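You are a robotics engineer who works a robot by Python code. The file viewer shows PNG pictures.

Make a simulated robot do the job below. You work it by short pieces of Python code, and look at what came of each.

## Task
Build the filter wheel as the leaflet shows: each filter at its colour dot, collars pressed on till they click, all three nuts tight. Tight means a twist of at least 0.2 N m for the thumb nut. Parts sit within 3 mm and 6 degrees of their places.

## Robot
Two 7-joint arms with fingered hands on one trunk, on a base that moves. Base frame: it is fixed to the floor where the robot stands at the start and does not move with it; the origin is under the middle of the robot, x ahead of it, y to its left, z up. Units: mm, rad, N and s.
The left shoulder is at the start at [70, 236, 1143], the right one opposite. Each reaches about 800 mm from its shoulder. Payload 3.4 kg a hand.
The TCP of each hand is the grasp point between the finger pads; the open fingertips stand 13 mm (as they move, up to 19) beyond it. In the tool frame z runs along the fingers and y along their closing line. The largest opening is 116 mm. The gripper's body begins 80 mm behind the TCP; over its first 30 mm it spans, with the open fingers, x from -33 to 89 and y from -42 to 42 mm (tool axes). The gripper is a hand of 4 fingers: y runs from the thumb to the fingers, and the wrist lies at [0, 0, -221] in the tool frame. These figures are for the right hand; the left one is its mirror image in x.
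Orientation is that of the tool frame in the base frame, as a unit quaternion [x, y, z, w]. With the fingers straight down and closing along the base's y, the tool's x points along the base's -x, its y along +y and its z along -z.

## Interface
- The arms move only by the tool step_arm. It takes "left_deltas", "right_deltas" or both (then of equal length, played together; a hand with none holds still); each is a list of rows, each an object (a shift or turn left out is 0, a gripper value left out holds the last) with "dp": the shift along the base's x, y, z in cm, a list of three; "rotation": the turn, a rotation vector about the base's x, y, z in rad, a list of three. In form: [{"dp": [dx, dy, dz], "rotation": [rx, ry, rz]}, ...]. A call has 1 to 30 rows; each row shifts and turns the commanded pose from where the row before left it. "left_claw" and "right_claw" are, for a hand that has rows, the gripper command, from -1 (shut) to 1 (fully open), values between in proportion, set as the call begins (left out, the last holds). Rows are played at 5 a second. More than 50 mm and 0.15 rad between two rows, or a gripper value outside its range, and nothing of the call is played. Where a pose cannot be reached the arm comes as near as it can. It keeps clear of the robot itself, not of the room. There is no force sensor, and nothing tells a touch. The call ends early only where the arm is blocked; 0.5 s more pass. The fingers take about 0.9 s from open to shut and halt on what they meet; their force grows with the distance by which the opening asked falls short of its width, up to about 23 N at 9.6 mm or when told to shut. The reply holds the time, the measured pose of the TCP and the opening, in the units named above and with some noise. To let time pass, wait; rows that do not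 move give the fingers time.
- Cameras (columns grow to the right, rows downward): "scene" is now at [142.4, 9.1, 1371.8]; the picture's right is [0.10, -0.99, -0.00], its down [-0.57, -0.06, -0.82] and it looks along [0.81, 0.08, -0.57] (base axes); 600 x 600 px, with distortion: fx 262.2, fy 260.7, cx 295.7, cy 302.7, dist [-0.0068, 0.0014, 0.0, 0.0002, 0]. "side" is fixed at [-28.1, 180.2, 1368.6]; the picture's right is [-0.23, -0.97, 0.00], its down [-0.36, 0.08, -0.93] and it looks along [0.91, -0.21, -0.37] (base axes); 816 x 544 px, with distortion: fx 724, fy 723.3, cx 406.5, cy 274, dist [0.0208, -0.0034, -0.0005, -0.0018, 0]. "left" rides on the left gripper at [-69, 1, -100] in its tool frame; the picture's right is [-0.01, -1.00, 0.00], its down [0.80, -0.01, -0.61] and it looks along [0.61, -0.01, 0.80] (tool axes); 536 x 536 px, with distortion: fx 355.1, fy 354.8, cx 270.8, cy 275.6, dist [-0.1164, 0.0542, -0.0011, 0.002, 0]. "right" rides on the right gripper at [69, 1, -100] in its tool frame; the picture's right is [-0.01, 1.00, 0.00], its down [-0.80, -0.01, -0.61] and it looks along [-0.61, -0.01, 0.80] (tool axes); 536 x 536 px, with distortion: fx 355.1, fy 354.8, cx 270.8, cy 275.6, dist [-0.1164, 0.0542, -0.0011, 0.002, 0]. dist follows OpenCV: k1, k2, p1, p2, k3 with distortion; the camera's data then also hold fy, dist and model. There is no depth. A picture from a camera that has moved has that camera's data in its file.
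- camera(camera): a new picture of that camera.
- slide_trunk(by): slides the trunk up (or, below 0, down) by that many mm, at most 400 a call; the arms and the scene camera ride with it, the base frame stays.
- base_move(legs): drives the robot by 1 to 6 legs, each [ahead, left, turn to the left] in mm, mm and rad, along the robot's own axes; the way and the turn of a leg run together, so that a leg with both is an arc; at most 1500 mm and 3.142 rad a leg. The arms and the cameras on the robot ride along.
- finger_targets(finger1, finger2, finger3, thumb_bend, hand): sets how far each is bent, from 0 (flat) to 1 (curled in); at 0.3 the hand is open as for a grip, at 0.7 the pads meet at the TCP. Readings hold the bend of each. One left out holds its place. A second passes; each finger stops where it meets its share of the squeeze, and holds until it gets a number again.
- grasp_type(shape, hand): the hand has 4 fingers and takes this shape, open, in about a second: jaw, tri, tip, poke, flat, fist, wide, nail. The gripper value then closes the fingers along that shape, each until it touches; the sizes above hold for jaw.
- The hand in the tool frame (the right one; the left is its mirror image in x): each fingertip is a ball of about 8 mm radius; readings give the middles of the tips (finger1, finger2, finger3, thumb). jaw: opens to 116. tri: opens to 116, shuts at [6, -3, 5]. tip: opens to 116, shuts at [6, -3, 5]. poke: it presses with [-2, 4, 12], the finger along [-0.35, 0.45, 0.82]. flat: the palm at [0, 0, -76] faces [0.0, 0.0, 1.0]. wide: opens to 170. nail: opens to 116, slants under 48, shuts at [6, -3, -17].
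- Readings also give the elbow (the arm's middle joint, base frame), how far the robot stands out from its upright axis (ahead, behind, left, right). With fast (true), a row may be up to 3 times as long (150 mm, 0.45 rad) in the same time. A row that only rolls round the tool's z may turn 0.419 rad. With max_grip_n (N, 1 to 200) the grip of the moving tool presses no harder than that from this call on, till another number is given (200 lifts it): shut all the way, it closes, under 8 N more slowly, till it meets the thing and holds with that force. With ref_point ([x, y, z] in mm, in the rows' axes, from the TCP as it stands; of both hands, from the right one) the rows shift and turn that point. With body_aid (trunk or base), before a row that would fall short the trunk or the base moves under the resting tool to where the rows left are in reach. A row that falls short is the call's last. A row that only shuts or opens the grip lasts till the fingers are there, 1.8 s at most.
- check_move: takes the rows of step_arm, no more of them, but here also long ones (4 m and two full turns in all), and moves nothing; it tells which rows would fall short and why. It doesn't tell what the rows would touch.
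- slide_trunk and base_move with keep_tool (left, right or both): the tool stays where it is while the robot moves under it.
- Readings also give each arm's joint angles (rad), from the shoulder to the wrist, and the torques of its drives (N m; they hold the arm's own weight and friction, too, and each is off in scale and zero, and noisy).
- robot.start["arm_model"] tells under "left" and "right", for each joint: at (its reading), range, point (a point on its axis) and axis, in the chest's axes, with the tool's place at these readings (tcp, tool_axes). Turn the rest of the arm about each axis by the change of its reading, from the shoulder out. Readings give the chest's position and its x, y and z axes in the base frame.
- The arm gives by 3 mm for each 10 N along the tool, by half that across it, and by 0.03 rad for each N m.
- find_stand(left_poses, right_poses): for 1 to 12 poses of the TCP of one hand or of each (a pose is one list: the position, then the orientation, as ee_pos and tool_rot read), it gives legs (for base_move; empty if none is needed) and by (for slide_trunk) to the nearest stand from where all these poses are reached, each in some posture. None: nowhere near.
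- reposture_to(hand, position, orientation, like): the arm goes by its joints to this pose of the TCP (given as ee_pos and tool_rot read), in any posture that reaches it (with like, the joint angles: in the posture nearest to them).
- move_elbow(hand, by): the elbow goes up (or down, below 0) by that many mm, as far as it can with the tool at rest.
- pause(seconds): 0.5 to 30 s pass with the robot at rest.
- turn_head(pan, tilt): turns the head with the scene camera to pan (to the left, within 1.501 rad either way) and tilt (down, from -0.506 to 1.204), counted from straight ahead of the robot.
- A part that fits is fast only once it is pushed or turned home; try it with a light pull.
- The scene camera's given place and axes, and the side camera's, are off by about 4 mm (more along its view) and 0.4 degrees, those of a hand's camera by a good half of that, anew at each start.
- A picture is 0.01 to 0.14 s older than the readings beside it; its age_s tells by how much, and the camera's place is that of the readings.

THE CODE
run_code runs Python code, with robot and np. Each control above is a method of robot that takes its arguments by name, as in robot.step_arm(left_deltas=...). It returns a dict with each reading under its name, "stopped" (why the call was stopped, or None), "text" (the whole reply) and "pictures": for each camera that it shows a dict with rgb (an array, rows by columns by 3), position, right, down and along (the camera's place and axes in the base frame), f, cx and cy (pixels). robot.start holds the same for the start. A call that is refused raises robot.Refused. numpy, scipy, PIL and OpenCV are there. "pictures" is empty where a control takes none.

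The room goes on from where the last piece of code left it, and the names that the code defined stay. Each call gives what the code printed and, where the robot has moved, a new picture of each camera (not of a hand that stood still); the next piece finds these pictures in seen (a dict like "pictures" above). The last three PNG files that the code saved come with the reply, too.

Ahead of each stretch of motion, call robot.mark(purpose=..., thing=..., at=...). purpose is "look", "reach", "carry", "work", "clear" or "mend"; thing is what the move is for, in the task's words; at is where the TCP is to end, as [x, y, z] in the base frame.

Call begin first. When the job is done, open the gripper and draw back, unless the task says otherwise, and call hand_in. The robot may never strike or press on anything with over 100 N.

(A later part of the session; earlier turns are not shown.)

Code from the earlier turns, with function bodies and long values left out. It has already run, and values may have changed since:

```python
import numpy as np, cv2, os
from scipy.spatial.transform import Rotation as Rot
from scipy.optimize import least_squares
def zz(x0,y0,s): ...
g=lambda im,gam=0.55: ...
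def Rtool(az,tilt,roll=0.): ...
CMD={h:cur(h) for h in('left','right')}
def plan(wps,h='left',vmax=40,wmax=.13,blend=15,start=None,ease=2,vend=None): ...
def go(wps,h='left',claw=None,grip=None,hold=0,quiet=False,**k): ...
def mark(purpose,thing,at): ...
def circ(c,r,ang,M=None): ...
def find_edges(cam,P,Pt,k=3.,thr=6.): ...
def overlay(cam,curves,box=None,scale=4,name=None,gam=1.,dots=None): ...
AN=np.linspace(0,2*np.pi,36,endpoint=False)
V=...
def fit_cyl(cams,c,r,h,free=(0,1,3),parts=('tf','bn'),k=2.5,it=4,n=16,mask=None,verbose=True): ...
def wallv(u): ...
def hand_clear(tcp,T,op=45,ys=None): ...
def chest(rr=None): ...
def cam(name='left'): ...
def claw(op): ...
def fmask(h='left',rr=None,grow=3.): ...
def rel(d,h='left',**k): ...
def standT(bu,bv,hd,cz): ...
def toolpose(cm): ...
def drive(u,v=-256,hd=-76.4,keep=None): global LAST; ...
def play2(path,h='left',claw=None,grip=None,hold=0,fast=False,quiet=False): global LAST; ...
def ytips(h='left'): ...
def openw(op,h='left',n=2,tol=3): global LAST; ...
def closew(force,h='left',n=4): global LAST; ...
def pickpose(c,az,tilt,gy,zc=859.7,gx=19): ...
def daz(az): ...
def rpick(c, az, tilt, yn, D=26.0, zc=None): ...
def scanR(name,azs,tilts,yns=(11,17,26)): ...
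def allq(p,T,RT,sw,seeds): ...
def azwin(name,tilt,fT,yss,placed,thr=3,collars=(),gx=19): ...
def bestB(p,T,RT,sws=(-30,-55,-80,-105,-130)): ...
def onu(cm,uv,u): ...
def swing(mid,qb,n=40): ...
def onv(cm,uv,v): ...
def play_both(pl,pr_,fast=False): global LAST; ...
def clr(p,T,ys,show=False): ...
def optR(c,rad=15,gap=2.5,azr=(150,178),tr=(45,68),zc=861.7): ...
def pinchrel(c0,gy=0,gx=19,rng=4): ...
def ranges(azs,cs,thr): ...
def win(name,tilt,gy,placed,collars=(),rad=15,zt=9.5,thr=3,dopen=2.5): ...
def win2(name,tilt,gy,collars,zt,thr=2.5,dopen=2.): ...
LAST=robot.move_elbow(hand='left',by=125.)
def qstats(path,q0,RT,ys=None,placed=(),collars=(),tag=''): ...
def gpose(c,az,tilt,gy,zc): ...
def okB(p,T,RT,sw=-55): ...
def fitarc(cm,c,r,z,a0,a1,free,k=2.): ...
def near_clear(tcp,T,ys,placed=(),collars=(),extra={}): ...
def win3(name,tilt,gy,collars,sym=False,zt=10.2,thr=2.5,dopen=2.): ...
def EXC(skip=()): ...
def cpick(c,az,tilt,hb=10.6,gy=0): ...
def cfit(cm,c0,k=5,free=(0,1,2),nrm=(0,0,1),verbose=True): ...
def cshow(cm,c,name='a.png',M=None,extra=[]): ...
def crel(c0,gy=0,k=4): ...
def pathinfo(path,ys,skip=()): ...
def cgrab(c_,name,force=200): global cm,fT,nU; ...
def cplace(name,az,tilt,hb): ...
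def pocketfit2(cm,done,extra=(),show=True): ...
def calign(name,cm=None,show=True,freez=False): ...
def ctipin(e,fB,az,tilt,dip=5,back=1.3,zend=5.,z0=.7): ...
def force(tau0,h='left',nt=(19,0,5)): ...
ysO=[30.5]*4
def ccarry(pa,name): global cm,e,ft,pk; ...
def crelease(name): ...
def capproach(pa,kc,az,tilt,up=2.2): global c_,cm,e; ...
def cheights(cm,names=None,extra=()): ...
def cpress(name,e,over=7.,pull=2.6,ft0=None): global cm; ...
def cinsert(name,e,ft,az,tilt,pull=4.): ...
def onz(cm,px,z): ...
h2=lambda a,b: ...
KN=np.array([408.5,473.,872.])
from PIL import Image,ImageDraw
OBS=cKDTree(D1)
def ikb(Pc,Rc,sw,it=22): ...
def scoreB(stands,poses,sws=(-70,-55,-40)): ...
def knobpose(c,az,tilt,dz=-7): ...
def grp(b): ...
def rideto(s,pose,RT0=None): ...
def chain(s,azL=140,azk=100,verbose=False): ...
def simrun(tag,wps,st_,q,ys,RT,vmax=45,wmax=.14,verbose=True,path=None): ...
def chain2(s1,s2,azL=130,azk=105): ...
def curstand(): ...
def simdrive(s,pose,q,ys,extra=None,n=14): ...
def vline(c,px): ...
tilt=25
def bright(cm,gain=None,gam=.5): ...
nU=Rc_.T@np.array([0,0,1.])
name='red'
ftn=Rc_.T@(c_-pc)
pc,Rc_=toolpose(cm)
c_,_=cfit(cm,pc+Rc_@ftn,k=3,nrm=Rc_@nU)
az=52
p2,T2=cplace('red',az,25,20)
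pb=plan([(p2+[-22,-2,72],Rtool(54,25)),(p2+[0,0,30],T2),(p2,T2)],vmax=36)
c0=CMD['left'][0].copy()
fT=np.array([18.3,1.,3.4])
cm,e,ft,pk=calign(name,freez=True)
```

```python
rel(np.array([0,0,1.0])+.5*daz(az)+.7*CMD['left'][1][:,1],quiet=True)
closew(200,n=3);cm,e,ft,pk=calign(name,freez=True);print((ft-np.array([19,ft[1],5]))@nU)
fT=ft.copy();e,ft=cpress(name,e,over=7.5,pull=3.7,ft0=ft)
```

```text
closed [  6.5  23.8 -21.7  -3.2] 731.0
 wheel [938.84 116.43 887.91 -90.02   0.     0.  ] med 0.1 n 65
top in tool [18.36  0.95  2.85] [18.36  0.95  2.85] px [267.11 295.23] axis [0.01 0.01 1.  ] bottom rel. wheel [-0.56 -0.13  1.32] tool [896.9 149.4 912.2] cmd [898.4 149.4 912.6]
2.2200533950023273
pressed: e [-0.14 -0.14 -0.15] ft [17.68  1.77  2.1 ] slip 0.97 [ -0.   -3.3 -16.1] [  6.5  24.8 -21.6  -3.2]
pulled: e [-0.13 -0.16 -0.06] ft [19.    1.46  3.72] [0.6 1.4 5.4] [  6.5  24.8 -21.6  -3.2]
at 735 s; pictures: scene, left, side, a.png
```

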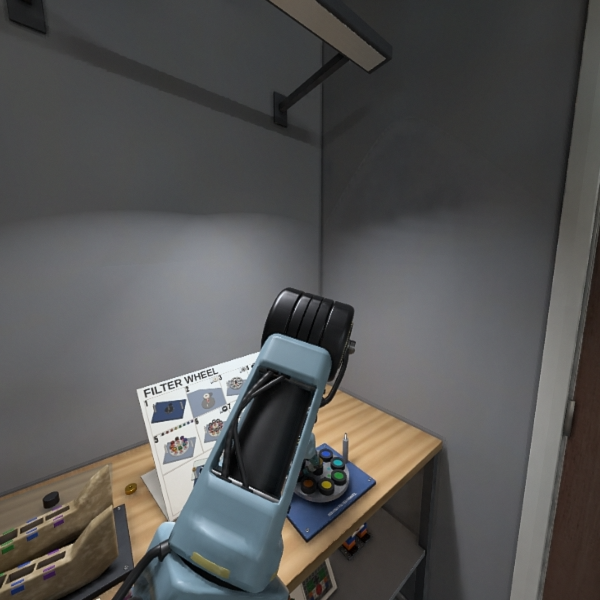

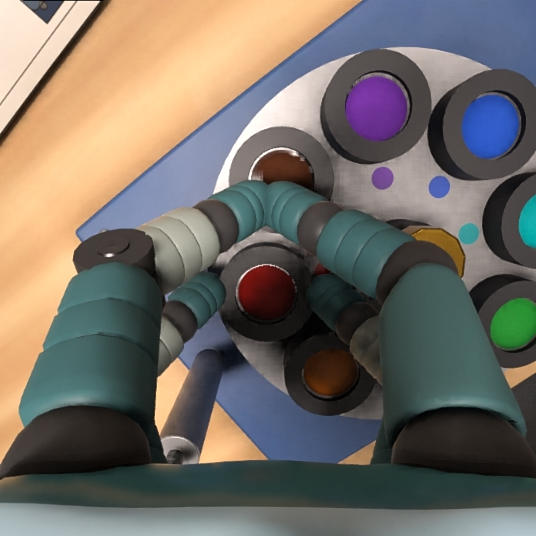

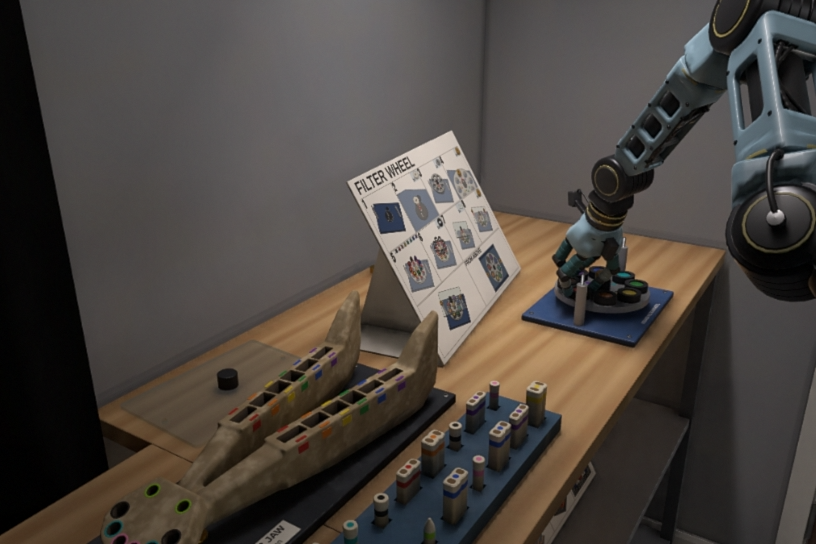

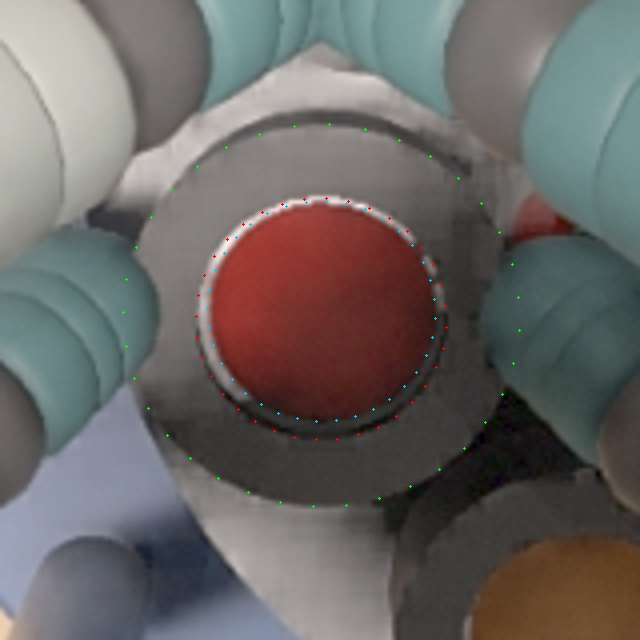

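```python
crelease(name);cm=cam('left');cheights(cm);V['red_done']=cm
NT=np.array([940.35,117.25,917.])
for k,c in V.items():
    try:
        uv=c.proj(NT)[0];d=np.linalg.norm(c.pose()[1]-NT)
        if 20<uv[0]<c.rgb.shape[1]-20 and 20<uv[1]<450 and d<450: print(k,uv.round(),round(d))
    except Exception as ex: pass
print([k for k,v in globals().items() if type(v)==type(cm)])
```

```text
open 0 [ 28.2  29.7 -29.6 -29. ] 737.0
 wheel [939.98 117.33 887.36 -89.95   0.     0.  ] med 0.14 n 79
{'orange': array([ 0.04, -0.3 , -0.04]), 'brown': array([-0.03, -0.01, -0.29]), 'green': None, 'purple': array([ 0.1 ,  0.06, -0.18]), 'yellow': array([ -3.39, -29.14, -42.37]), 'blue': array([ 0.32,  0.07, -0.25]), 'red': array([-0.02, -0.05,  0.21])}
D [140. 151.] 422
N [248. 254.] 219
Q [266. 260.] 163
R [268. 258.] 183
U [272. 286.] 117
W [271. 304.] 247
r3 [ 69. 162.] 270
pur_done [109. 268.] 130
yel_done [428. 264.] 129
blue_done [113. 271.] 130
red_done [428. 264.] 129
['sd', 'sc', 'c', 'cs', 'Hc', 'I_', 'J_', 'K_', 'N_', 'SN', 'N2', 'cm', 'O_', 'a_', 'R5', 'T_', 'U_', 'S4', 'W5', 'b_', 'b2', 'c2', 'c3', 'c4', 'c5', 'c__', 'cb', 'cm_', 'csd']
at 737 s; pictures: scene, left, side
```

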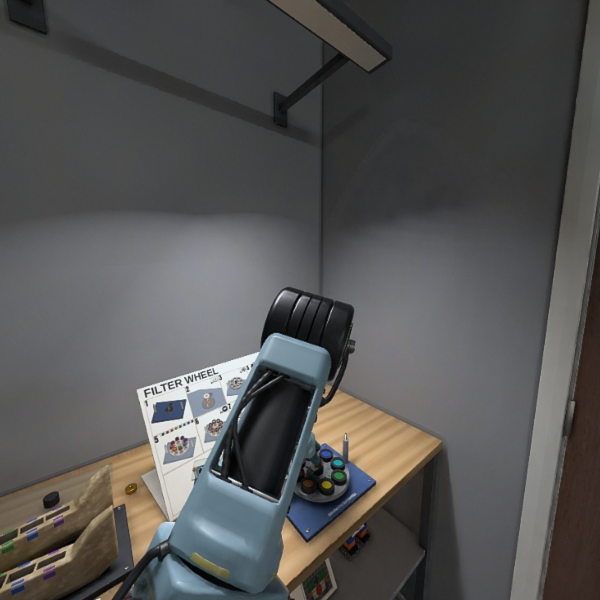

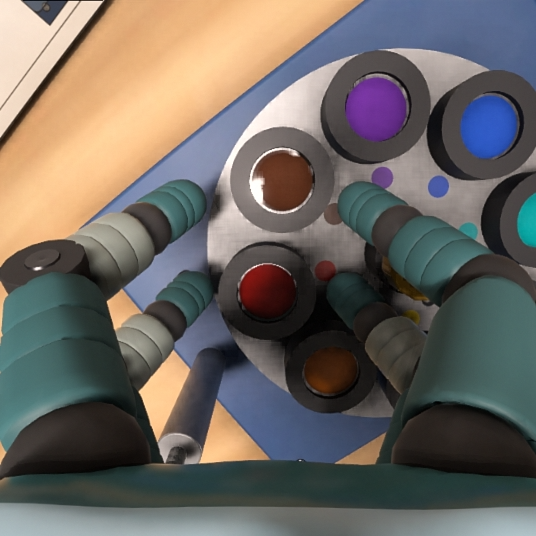

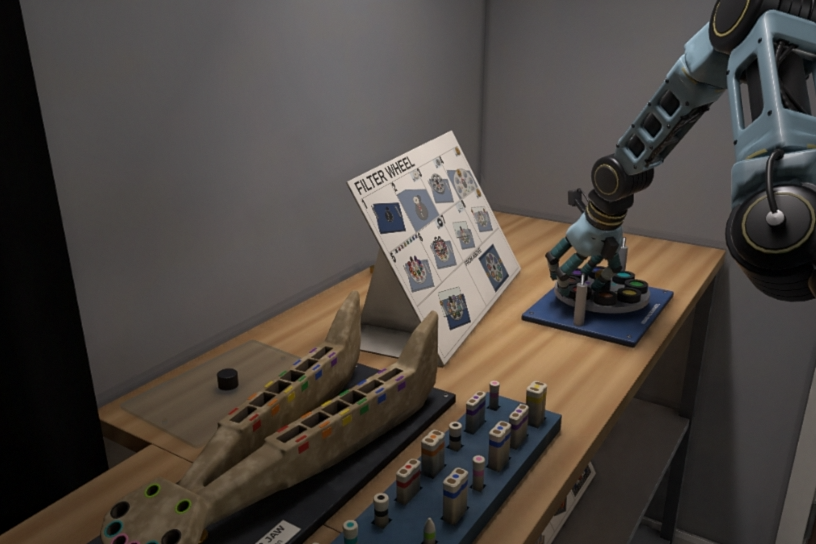

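```python
def topview(c,ctr,half=20,s=12):
    xs=np.arange(-half,half,1/s);U,Vv=np.meshgrid(xs,-xs);P=np.c_[U.ravel()+ctr[0],Vv.ravel()+ctr[1],np.full(U.size,ctr[2])]
    uv=c.proj(P).astype('f4');return cv2.remap(c.rgb,uv[:,0].reshape(U.shape),uv[:,1].reshape(U.shape),cv2.INTER_CUBIC)
ims=[topview(V[k],NT) for k in ('W','r3','L_d')]
for k in ('c2','c3','b2','b_','c__','S4','W5'):
    c=globals()[k];print(k,c.proj(NT)[0].round(),round(np.linalg.norm(c.pose()[1]-NT)))
Image.fromarray(g(np.hstack(ims),.7)).save('a.png')
```

```text
c2 [-7131.  5008.] 427
c3 [-43979.  31447.] 433
b2 [268. 205.] 113
b_ [263. 194.] 118
c__ [134. 254.] 142
S4 [603. 272.] 1275
W5 [271. 304.] 247
at 737 s; pictures: a.png
```

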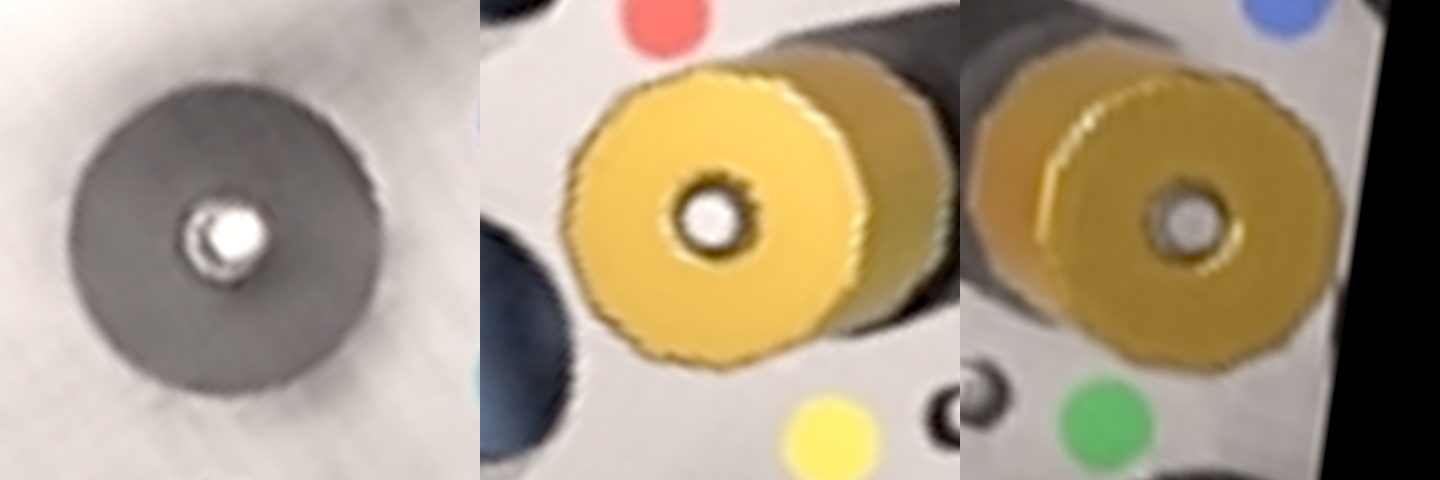

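```python
for k in ('L_a','L_c'):
    c=V[k];x=fit_cyl([c],KN,13,20,free=(0,1,2,3),parts=('tf',),k=4);x=fit_cyl([c],x[:3],x[3],20,free=(0,1,3,4),parts=('ta','bn'),k=2)
x=fit_cyl([V['L_a'],V['L_c'],V['cov2']],KN,13,20,free=(0,1,2,3,4),parts=('ta','bn'),k=3)
ims=[cv2.resize(topview(V[k],np.array([408.5,473,852.]),half=150,s=2),(600,600)) for k in ('L_a','L_c')]
Image.fromarray(g(np.hstack(ims),1.)).save('a.png')
```

```text
fit [ 426.82  328.2  1134.91    1.58   20.  ] med 0.09 n 16
 fit [ 426.81  328.24 1134.91    1.55   20.  ] med 0.27 n 32
Traceback (most recent call last):
  File "code310", line 2, in <module>
    c=V[k];x=fit_cyl([c],KN,13,20,free=(0,1,2,3),parts=('tf',),k=4);x=fit_cyl([c],x[:3],x[3],20,free=(0,1,3,4),parts=('ta','bn'),k=2)
             ~~~~~~~^^^^^^^^^^^^^^^^^^^^^^^^^^^^^^^^^^^^^^^^^^^^^^^
  File "code22", line 22, in fit_cyl
    s=least_squares(res,x[free],loss='cauchy',f_scale=.4);x[free]=s.x
  File "code22", line 21, in res
    return np.concatenate([((cam.proj(pts(xx,part,ang))-e)*nn).sum(1) for cam,part,ang,e,nn in obs if len(ang)])
           ~~~~~~~~~~~~~~^^^^^^^^^^^^^^^^^^^^^^^^^^^^^^^^^^^^^^^^^^^^^^^^^^^^^^^^^^^^^^^^^^^^^^^^^^^^^^^^^^^^^^^
ValueError: need at least one array to concatenate
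at 737 s; pictures: none, as the robot has not moved
```

```python
ims=[topview(V[k],np.array([408.5,473,852.]),half=150,s=2) for k in ('L_a','L_c')]
Image.fromarray(g(np.hstack(ims),1.)).save('a.png')
for k in ('L_a','L_c','cov2'):
    try:
        c=V[k];x=fit_cyl([c],KN,13,20,free=(0,1,3),parts=('tf',),k=4);x=fit_cyl([c],x[:3],x[3],20,free=(0,1,3,4),parts=('ta','bn'),k=2)
    except Exception as ex: print(k,ex)
overlay(V['L_c'],[],(0,0,536,300),2.4,'b.png',gam=.8)
```

```text
fit [408.61 472.01 872.    13.92  20.  ] med 0.09 n 16
 fit [408.56 472.34 872.    13.7   20.41] med 0.15 n 48
L_c need at least one array to concatenate
 fit [408.08 472.15 872.    13.7   20.  ] med 0.07 n 16
 fit [407.84 472.2  872.    13.61  20.78] med 0.06 n 47
at 737 s; pictures: a.png, b.png
```

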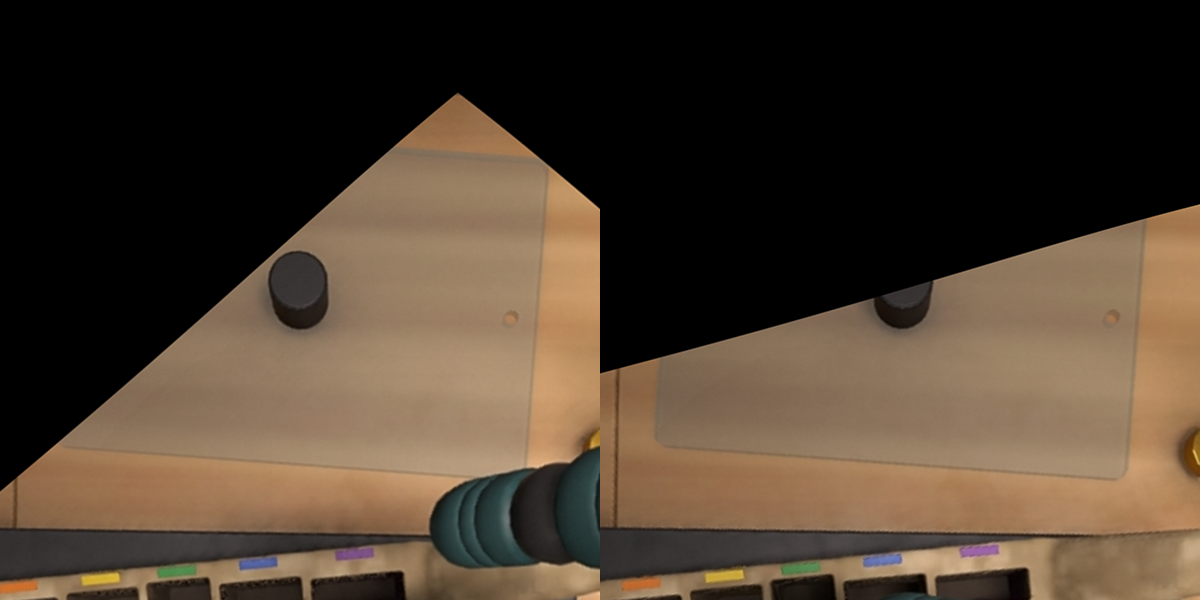

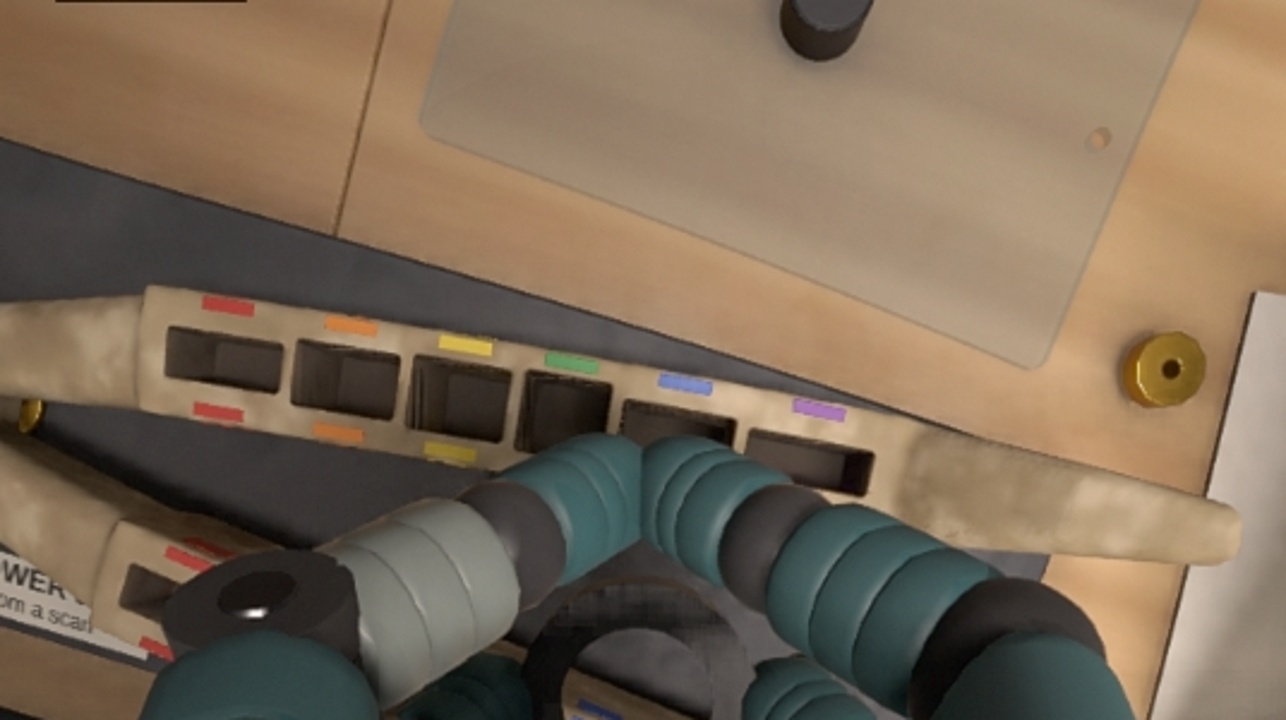

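```python
KN=np.array([408.4,472.3,872.4]);CY=-4.3;B3=np.r_[onz(V['L_c'],zz(0,0,2.4)(1171,369),864.3)];print(B3)
def platepts(T,kt,yaw_world=CY,T0=None):
    pass
p0,T0=CMD['left'];azk=116
pa,q=simrun('lift',[p0+[0,0,55],(np.array([800,170,1030.]),Rtool(74,25))],CMD['left'],LAST['left_joint angles'],ysO,chest(),vmax=42);pathinfo(pa,ysO)
S1=(curstand()[0],curstand()[1],-72,1143);simdrive(S1,pa[-1],q,ysO)
st_=rideto(S1,pa[-1]);RT1=standT(*S1)
p,T=knobpose(KN,azk,25)
pb,q=simrun('knob',[(np.array([425,400,1015.]),Rtool(azk-3,25)),(p+[0,-8,75],T),(p+[0,0,35],T),(p,T)],st_,q,[26]*4,RT1);print([round(hand_clear(a,b,ys=ysO)['obs']) for a,b in pb])
# plate outline in the tool frame
def plate_tool(p,T):
    Rz=Rot.from_euler('z',np.radians(CY)).as_matrix();pts=[(x,y,0) for x in np.linspace(-118.5,118.5,17) for y in np.linspace(-77.5,77.5,11)]
    Pw=np.array(pts)@Rz.T+[KN[0],KN[1],849.5];return np.c_[(Pw-p)@T,np.zeros(len(Pw))]
PT=plate_tool(p,T)
def plateclear(path,PT=PT): return [round(min(OBS.query(PT[:,:3]@b.T+a)[0].min(),(wallv((PT[:,:3]@b.T+a)[:,0])-(PT[:,:3]@b.T+a)[:,1]).min())) for a,b in path]
pc_,q=simrun('carry',[(p+[0,0,40],T),(p+[-8,-5,150],T),(np.array([410,400,1062.]),T),(np.array([415,255,1062.]),T)],(p,T),q,[6,18,18,6],RT1,vmax=32);print(plateclear(pc_))
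```

```text
[561.1 395.9 864.3]
lift n 8 jm 0.31(q3) err 0.1 arm 123 hand 16 dq 0.08 [ 2.6   0.02  1.89  2.02  0.62  0.57 -1.59] [ 683. -173. 1373.] sw -30
near [2.5, 6.6, 19.2, 33.9, 43.0, 47.1, 59.9, 67.3]
obs [10, 16, 29, 33, 41, 45, 57, 64]
 n 8 jm 0.31(q3) err 0.1 arm 123 q [ 2.6   0.02  1.89  2.02  0.62  0.57 -1.59] elbow [ 683. -173. 1373.]
leg [ 0.   -0.    0.57] end [ 447.  298. 1031.] 107 clear (hand, arm) [(65, 242), (77, 242), (96, 242), (94, 242), (80, 240), (67, 227), (55, 215), (48, 204), (39, 195), (31, 190), (43, 188), (42, 191), (41, 196), (50, 205)]
knob n 10 jm 0.37(q1) err 0.3 arm 92 hand 44 dq 0.19 [ 1.97  0.82  2.13  0.97  0.64  0.68 -1.28] [ 488.  125. 1196.] sw -39
[50, 44, 41, 55, 64, 73, 81, 78, 61, 55]
carry n 16 jm 0.25(q2) err 0.1 arm 92 hand 59 dq 0.16 [ 2.58 -0.15  1.76  2.14  0.62  0.69 -1.51] [ 548.  -96. 1373.] sw -36
[36, 36, 36, 37, 38, 40, 41, 30, 36, 45, 48, 48, 48, 48, 48, 48]
at 737 s; pictures: none, as the robot has not moved
```

```python
pa=plan([p0+[0,0,55],(np.array([800,170,1042.]),Rtool(76,25))],vmax=42)
play2(pa,claw=None);V['after_collars']=cam('left')
mark('reach','cover',KN)
drive(*S1[:3]);print(curstand());V['k_a']=cam('left')
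p,T=knobpose(KN,azk,25)
pb,q=simrun('knob',[(np.array([425,400,1020.]),Rtool(azk-3,25)),(p+[0,-8,75],T),(p+[0,0,35],T)],CMD['left'],LAST['left_joint angles'],ysO,chest(),vmax=38)
play2(pb,hold=1);cm=cam('left');V['k_b']=cm
x=fit_cyl([cm],KN,13.7,20.4,free=(0,1),parts=('ta',),k=6,mask=fmask());x=fit_cyl([cm],x[:3],13.7,20.4,free=(0,1,2),parts=('ta',),k=2,mask=fmask())
overlay(cm,[circ(x[:3],13.7,AN)],(0,0,536,460),2,'a.png',gam=.7)
```

```text
t=739.5 tcp [ 797.   169.8 1040.7] err [-3.  -0.2 -1.3] [-2. -0. -0.] open 42.2 q [ 2.57 -0.01  1.86  2.01  0.64  0.63 -1.57] elb [ 686. -182. 1368.] cz 1142.9
stopped None | clock 741.5 | base uv [ 404.64 -382.62] hd -71.8 | chest z 1142.9 out [305.0, 263.0, 667.0, 557.0]
left tcp [ 440.08  294.71 1040.2 ] x [ 0.29 -0.86 -0.42] z [-0.13  0.4  -0.91] open 42.2 q [2.574, -0.01, 1.861, 2.007, 0.637, 0.628, -1.567] elbow [ 537.  -66. 1370.]
(np.float64(404.638512593154), np.float64(-382.6169417660436), np.float64(-71.77172059163561), 1142.9)
knob n 10 jm 0.39(q2) err 0.3 arm 108 hand 50 dq 0.17 [ 2.04  0.77  2.04  0.98  0.66  0.75 -1.29] [ 489.  117. 1213.] sw -41
t=744.5 tcp [402.5 486.5 913.5] err [0.7 0.6 0.5] [-3. -1.  2.] open 42.2 q [ 2.04  0.77  2.04  0.98  0.66  0.76 -1.28] elb [ 492.  116. 1211.] cz 1143.6
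 fit [407.43 472.64 872.4   13.7   20.4 ] med 0.76 n 24
 fit [406.99 473.76 882.98  13.7   20.4 ] med 0.55 n 26
at 744 s; pictures: scene, right, left, side, a.png
```

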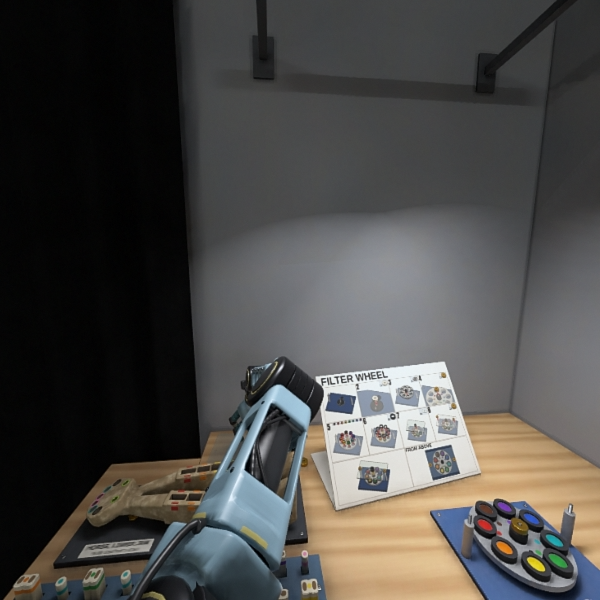

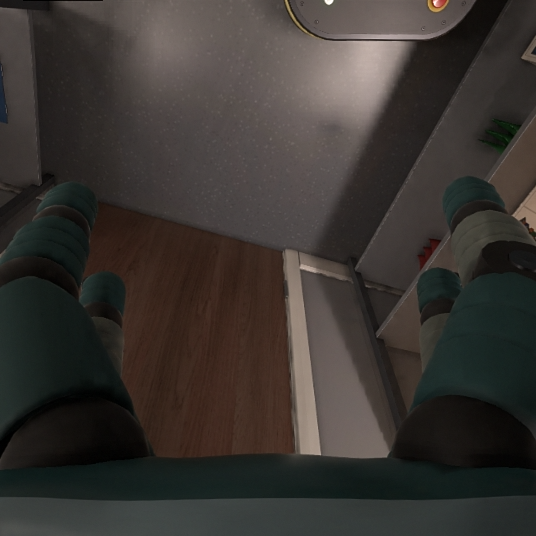

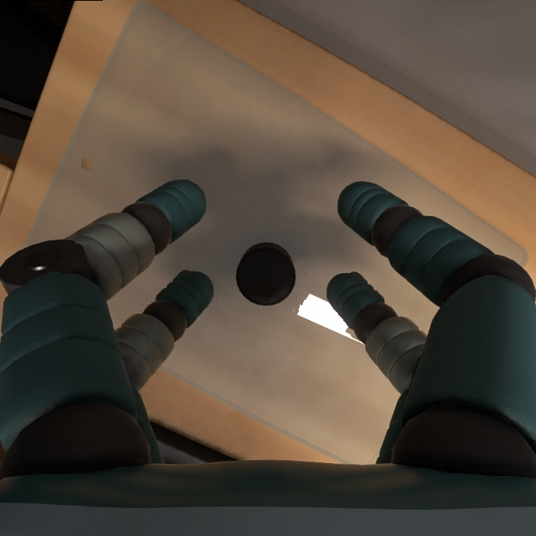

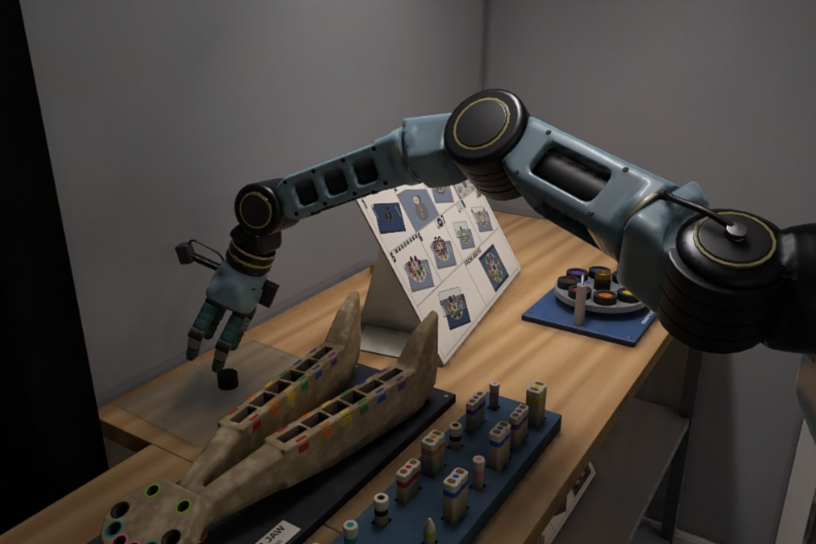

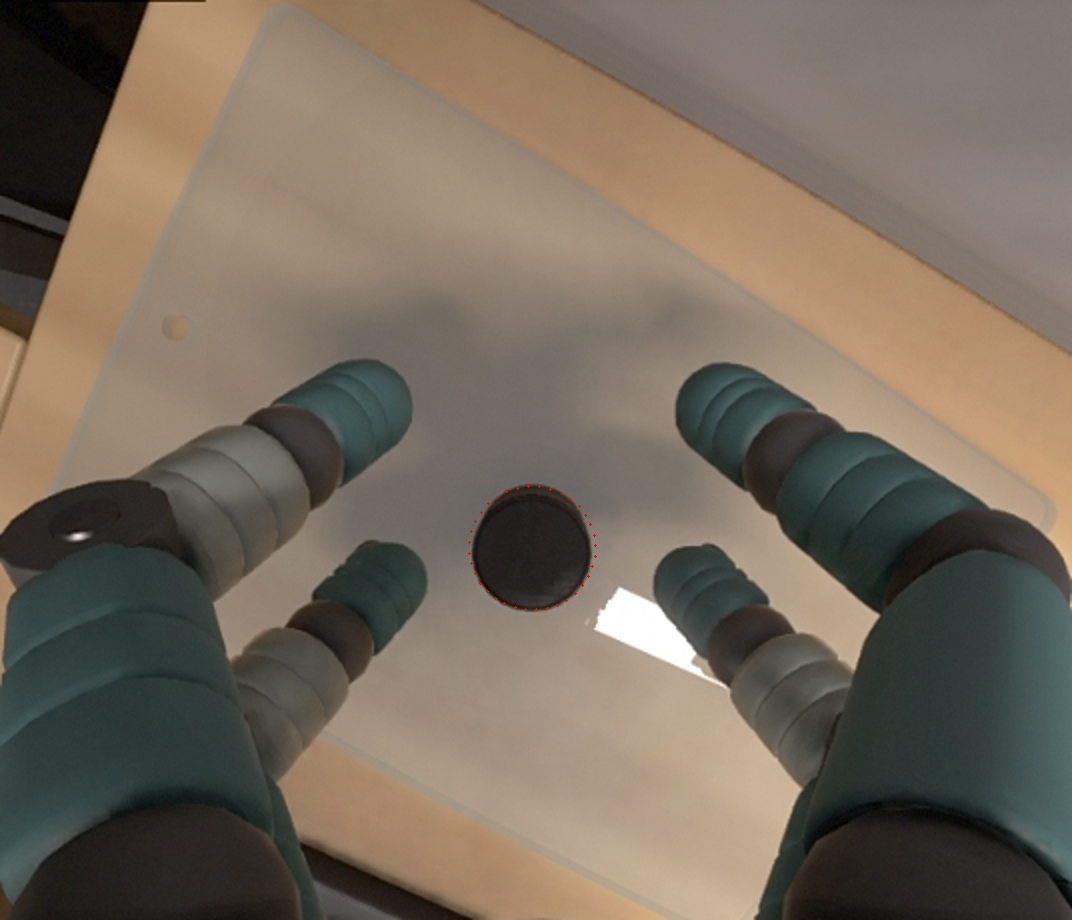

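```python
def platemodel(A,B,kr=13.7,kh=20.4,hr=3.8,cam_loc=None):
    L0=[];L1=[];tag=[]
    for sg in (1,-1):
        xs=np.linspace(-A+10,A-10,36);L0+=[(x,sg*B,0) for x in xs];L1+=[(x+.5,sg*B,0) for x in xs];tag+=['e']*36
        ys=np.linspace(-B+10,B-10,24);L0+=[(sg*A,y,0) for y in ys];L1+=[(sg*A,y+.5,0) for y in ys];tag+=['e']*24
    a0=np.arctan2(cam_loc[1],cam_loc[0])
    an=a0+np.pi+np.linspace(-1.35,1.35,20);L0+=list(circ([0,0,kh],kr,an));L1+=list(circ([0,0,kh],kr,an+.01));tag+=['k']*20
    an=a0+np.linspace(-.6,.6,8);L0+=list(circ([0,0,0],kr,an));L1+=list(circ([0,0,0],kr,an+.01));tag+=['b']*8
    return np.array(L0,float),np.array(L1,float),np.array(tag)
def platefit(cm,x0,free=(0,1,3),k=5,dims=(118.5,77.5,13.7,20.4),fdims=(),mask=None,thr=3,verbose=True,it=5,R0=None):
    x=np.r_[x0,dims].astype(float);fr=list(free)+[6+i for i in fdims];mask=mask or fmask(grow=4)
    R0=np.eye(3) if R0 is None else R0
    M=lambda x:R0@Rot.from_rotvec(np.radians([x[4],x[5],0])).as_matrix()@Rot.from_euler('z',np.radians(x[3])).as_matrix()
    cl=M(x).T@(cm.pose()[1]-x[:3])
    for i in range(it):
        L0,L1,tg=platemodel(*x[6:],cam_loc=cl)
        e,nn,ok=find_edges(cm,L0@M(x).T+x[:3],L1@M(x).T+x[:3],k if i<2 else 2.,thr);ok&=mask(cm,e)
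        def res(y):
            xx=x.copy();xx[fr]=y;L=platemodel(*xx[6:],cam_loc=cl)[0][ok];return ((cm.proj(L@M(xx).T+xx[:3])-e[ok])*nn[ok]).sum(1)
        s=least_squares(res,x[fr],loss='cauchy',f_scale=.3);x[fr]=s.x
    if verbose: print(' plate',x.round(2),'med',np.median(np.abs(s.fun)).round(2),{t:int((tg[ok]==t).sum()) for t in 'ekb'})
    return x,M(x),L0[ok]@M(x).T+x[:3]
for k in ('k_b','k_a','L_a','L_c'):
    c=bright(V[k],gam=.7) if k=='k_b' else V[k]
    mk=fmask(grow=4) if k=='k_b' else (lambda c_,e:(e[:,1]<175))
    x,M,P=platefit(c,[407.6,472.4,852.2,CY,0,0],fdims=(0,1) if k!='L_c' else (0,),mask=mk,k=6)
    if k=='k_b': xb,Mb,Pb=x,M,P
hc=np.array([[-105,0,0],[105,0,0]])@Mb.T+xb[:3]
overlay(cm,[Pb,circ(hc[0],3.8,AN),circ(hc[1],3.8,AN)],(0,0,536,460),2.2,'a.png',gam=.7)
uv=cm.proj(hc[0])[0];overlay(cm,[circ(hc[0],3.8,AN[::2]),circ(hc[0]-[0,0,3],3.8,AN[::2])],(uv[0]-40,uv[1]-30,uv[0]+30,uv[1]+30),12,'b.png',gam=.7)
```

```text
plate [409.16 471.82 852.2   -4.29   0.     0.   119.76  79.33  13.7   20.4 ] med 0.08 {'e': 69, 'k': 10, 'b': 6}
 plate [407.61 472.51 852.2   -4.31   0.     0.   119.14  81.81  13.7   20.4 ] med 0.07 {'e': 59, 'k': 0, 'b': 8}
 plate [408.56 471.78 852.2   -4.3    0.     0.   119.03  81.36  13.7   20.4 ] med 0.09 {'e': 60, 'k': 20, 'b': 8}
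 plate [409.21 472.42 852.2   -4.18   0.     0.   118.9   77.5   13.7   20.4 ] med 0.06 {'e': 25, 'k': 0, 'b': 8}
at 744 s; pictures: a.png, b.png
```

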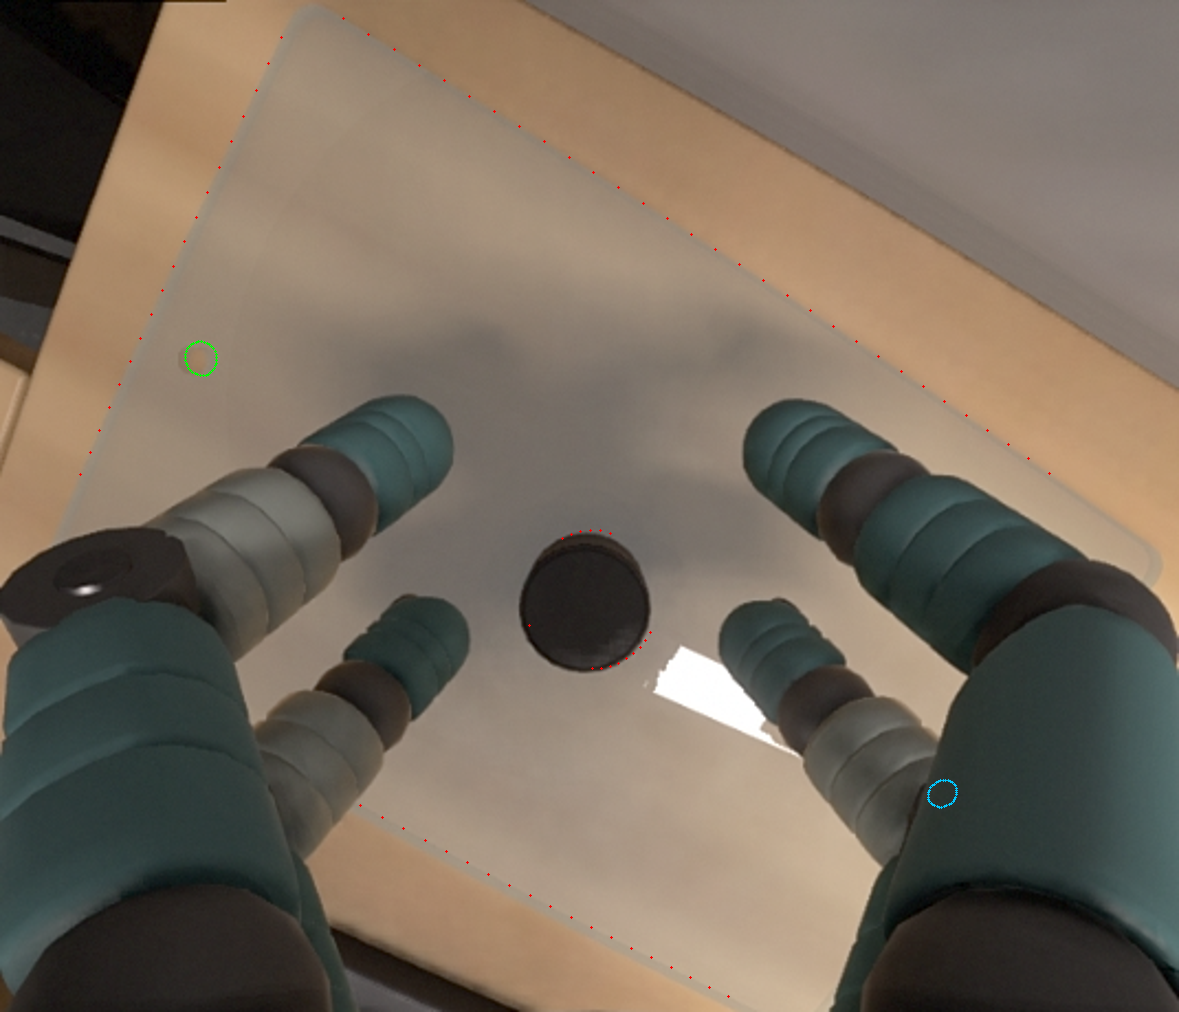

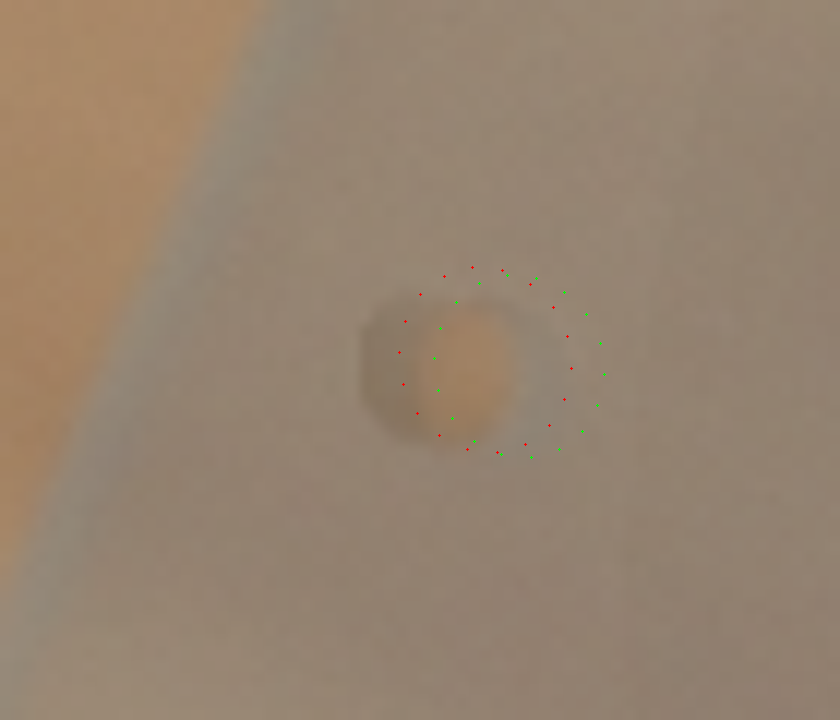

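```python
cb=bright(V['k_b'],gam=.7);fm=fmask(grow=4)
xk=fit_cyl([cb],[407.4,472.6,872.6],13.7,19,free=(0,1),parts=('tf',),k=6,mask=fm)
xk=fit_cyl([cb],xk[:3],13.7,19,free=(0,1,3),parts=('ta',),k=1.2,mask=fm)
for zt in (853.2,854.2):
    x,M,P=platefit(cb,[xk[0],xk[1],zt,CY,0,0],dims=(119,80,xk[3],872.6-zt),fdims=(0,1,2,3),mask=fm,k=2.5)
xb,Mb,Pb=x,M,P
hc=np.array([[-105,0,0],[105,0,0]])@Mb.T+xb[:3]
uv=cm.proj(xb[:3])[0];overlay(cm,[Pb,circ(xb[:3]+[0,0,xb[9]],xb[8],AN)],(uv[0]-50,uv[1]-50,uv[0]+50,uv[1]+50),8,'a.png',gam=.5)
uv=cm.proj(hc[0])[0];overlay(cm,[Pb,circ(hc[0],3.5,AN[::2]),circ(hc[0]-[0,0,5],3.5,AN[::2])],(uv[0]-40,uv[1]-30,uv[0]+30,uv[1]+30),12,'b.png',gam=.7)
```

```text
fit [408.24 470.41 872.6   13.7   19.  ] med 0.17 n 16
 fit [408.15 470.66 872.6   13.9   19.  ] med 0.15 n 30
 plate [408.22 470.54 853.2   -4.29   0.     0.   118.38  80.4   13.89  19.04] med 0.08 {'e': 68, 'k': 20, 'b': 8}
 plate [408.14 470.73 854.2   -4.29   0.     0.   117.72  79.95  13.81  18.93] med 0.08 {'e': 68, 'k': 20, 'b': 8}
at 744 s; pictures: a.png, b.png
```

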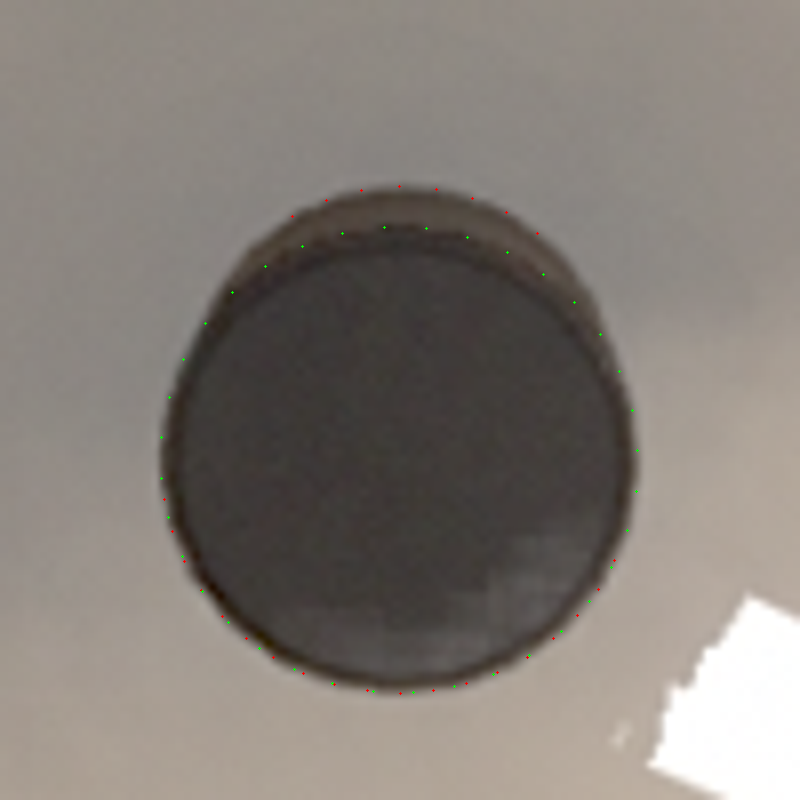

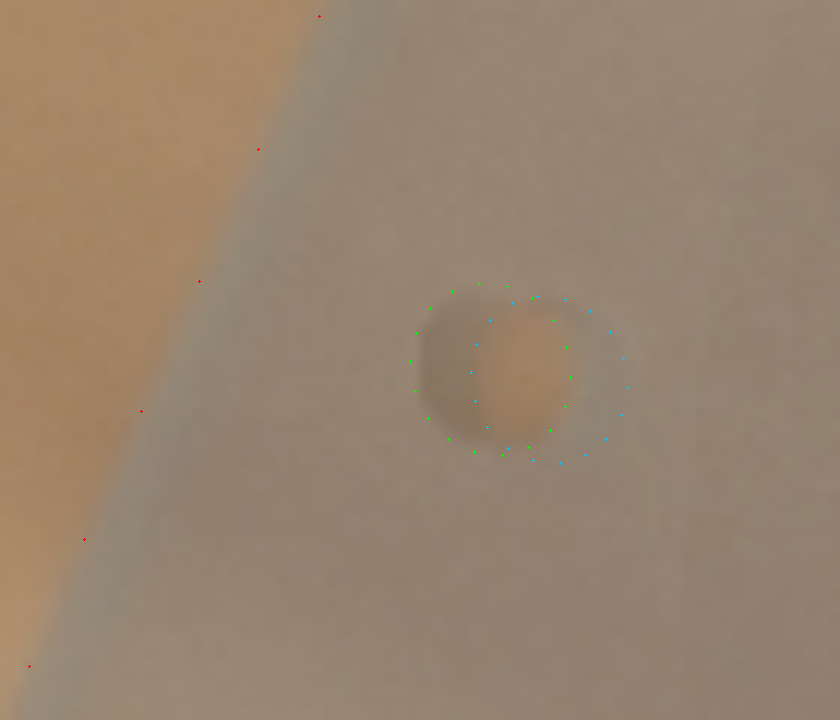

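```python
DIM=(118,80,14,19.1)
x,M,P=platefit(cb,[408.2,470.6,853.8,CY,0,0],dims=DIM,free=(0,1,2,3),mask=fm,k=2.5)
off=CMD['left'][0]-toolpose(cm)[0]
p,T=pickpose(x[:3],azk,25,0,zc=x[2]+12)
go([(p+.6*off+[0,0,14],T),(p+.6*off+[0,0,-.5],T)],vmax=12,hold=2,blend=4,claw=claw(38))
def krel(x0,k=4,free=(0,1,2,3)):
    cm=cam('left');cb=bright(cm,gam=.7);pc,Rc_=toolpose(cm)
    x,M,P=platefit(cb,x0,dims=DIM,free=(0,1,3),k=k,verbose=False);x,M,P=platefit(cb,x[:6],dims=DIM,free=free,k=2)
    e=x[:3]-(pc+Rc_@np.array([19,0,5.]));y_=Rc_[:,1];d_=np.cross(y_,[0,0,1]);d_/=np.linalg.norm(d_)
    print('knob foot rel. pinch: along',round(e@d_,2),'y',round(e@y_,2),'up',round(e[2],2),'| tool',pc.round(1),'tips',ytips())
    hc=np.array([[-105,0,0],[105,0,0]])@M.T+x[:3]
    overlay(cm,[P,circ(hc[0],3.5,AN,M)],(0,0,536,460),2,'a.png',gam=.7);return cm,x,M,e
cm,x,M,e=krel(x[:6])
```

```text
plate [408.3  470.71 854.01  -4.3    0.     0.   118.    80.    14.    19.1 ] med 0.12 {'e': 68, 'k': 20, 'b': 8}
t=745.9 tcp [400.7 484.5 877.3] err [-0.  -0.3 -0.4] [-2.  1.  2.] open 39.2 q [ 1.96  0.8   2.12  0.97  0.67  0.7  -1.28] elb [ 490.  121. 1198.] cz 1143.6
 plate [408.57 471.26 854.87  -4.38   0.     0.   118.    80.    14.    19.1 ] med 0.17 {'e': 45, 'k': 20, 'b': 8}
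knob foot rel. pinch: along 1.14 y -0.71 up -11.73 | tool [401.9 483.5 879.2] tips [ 26.8  27.  -27.2 -26.8]
at 746 s; pictures: scene, left, side, a.png
```

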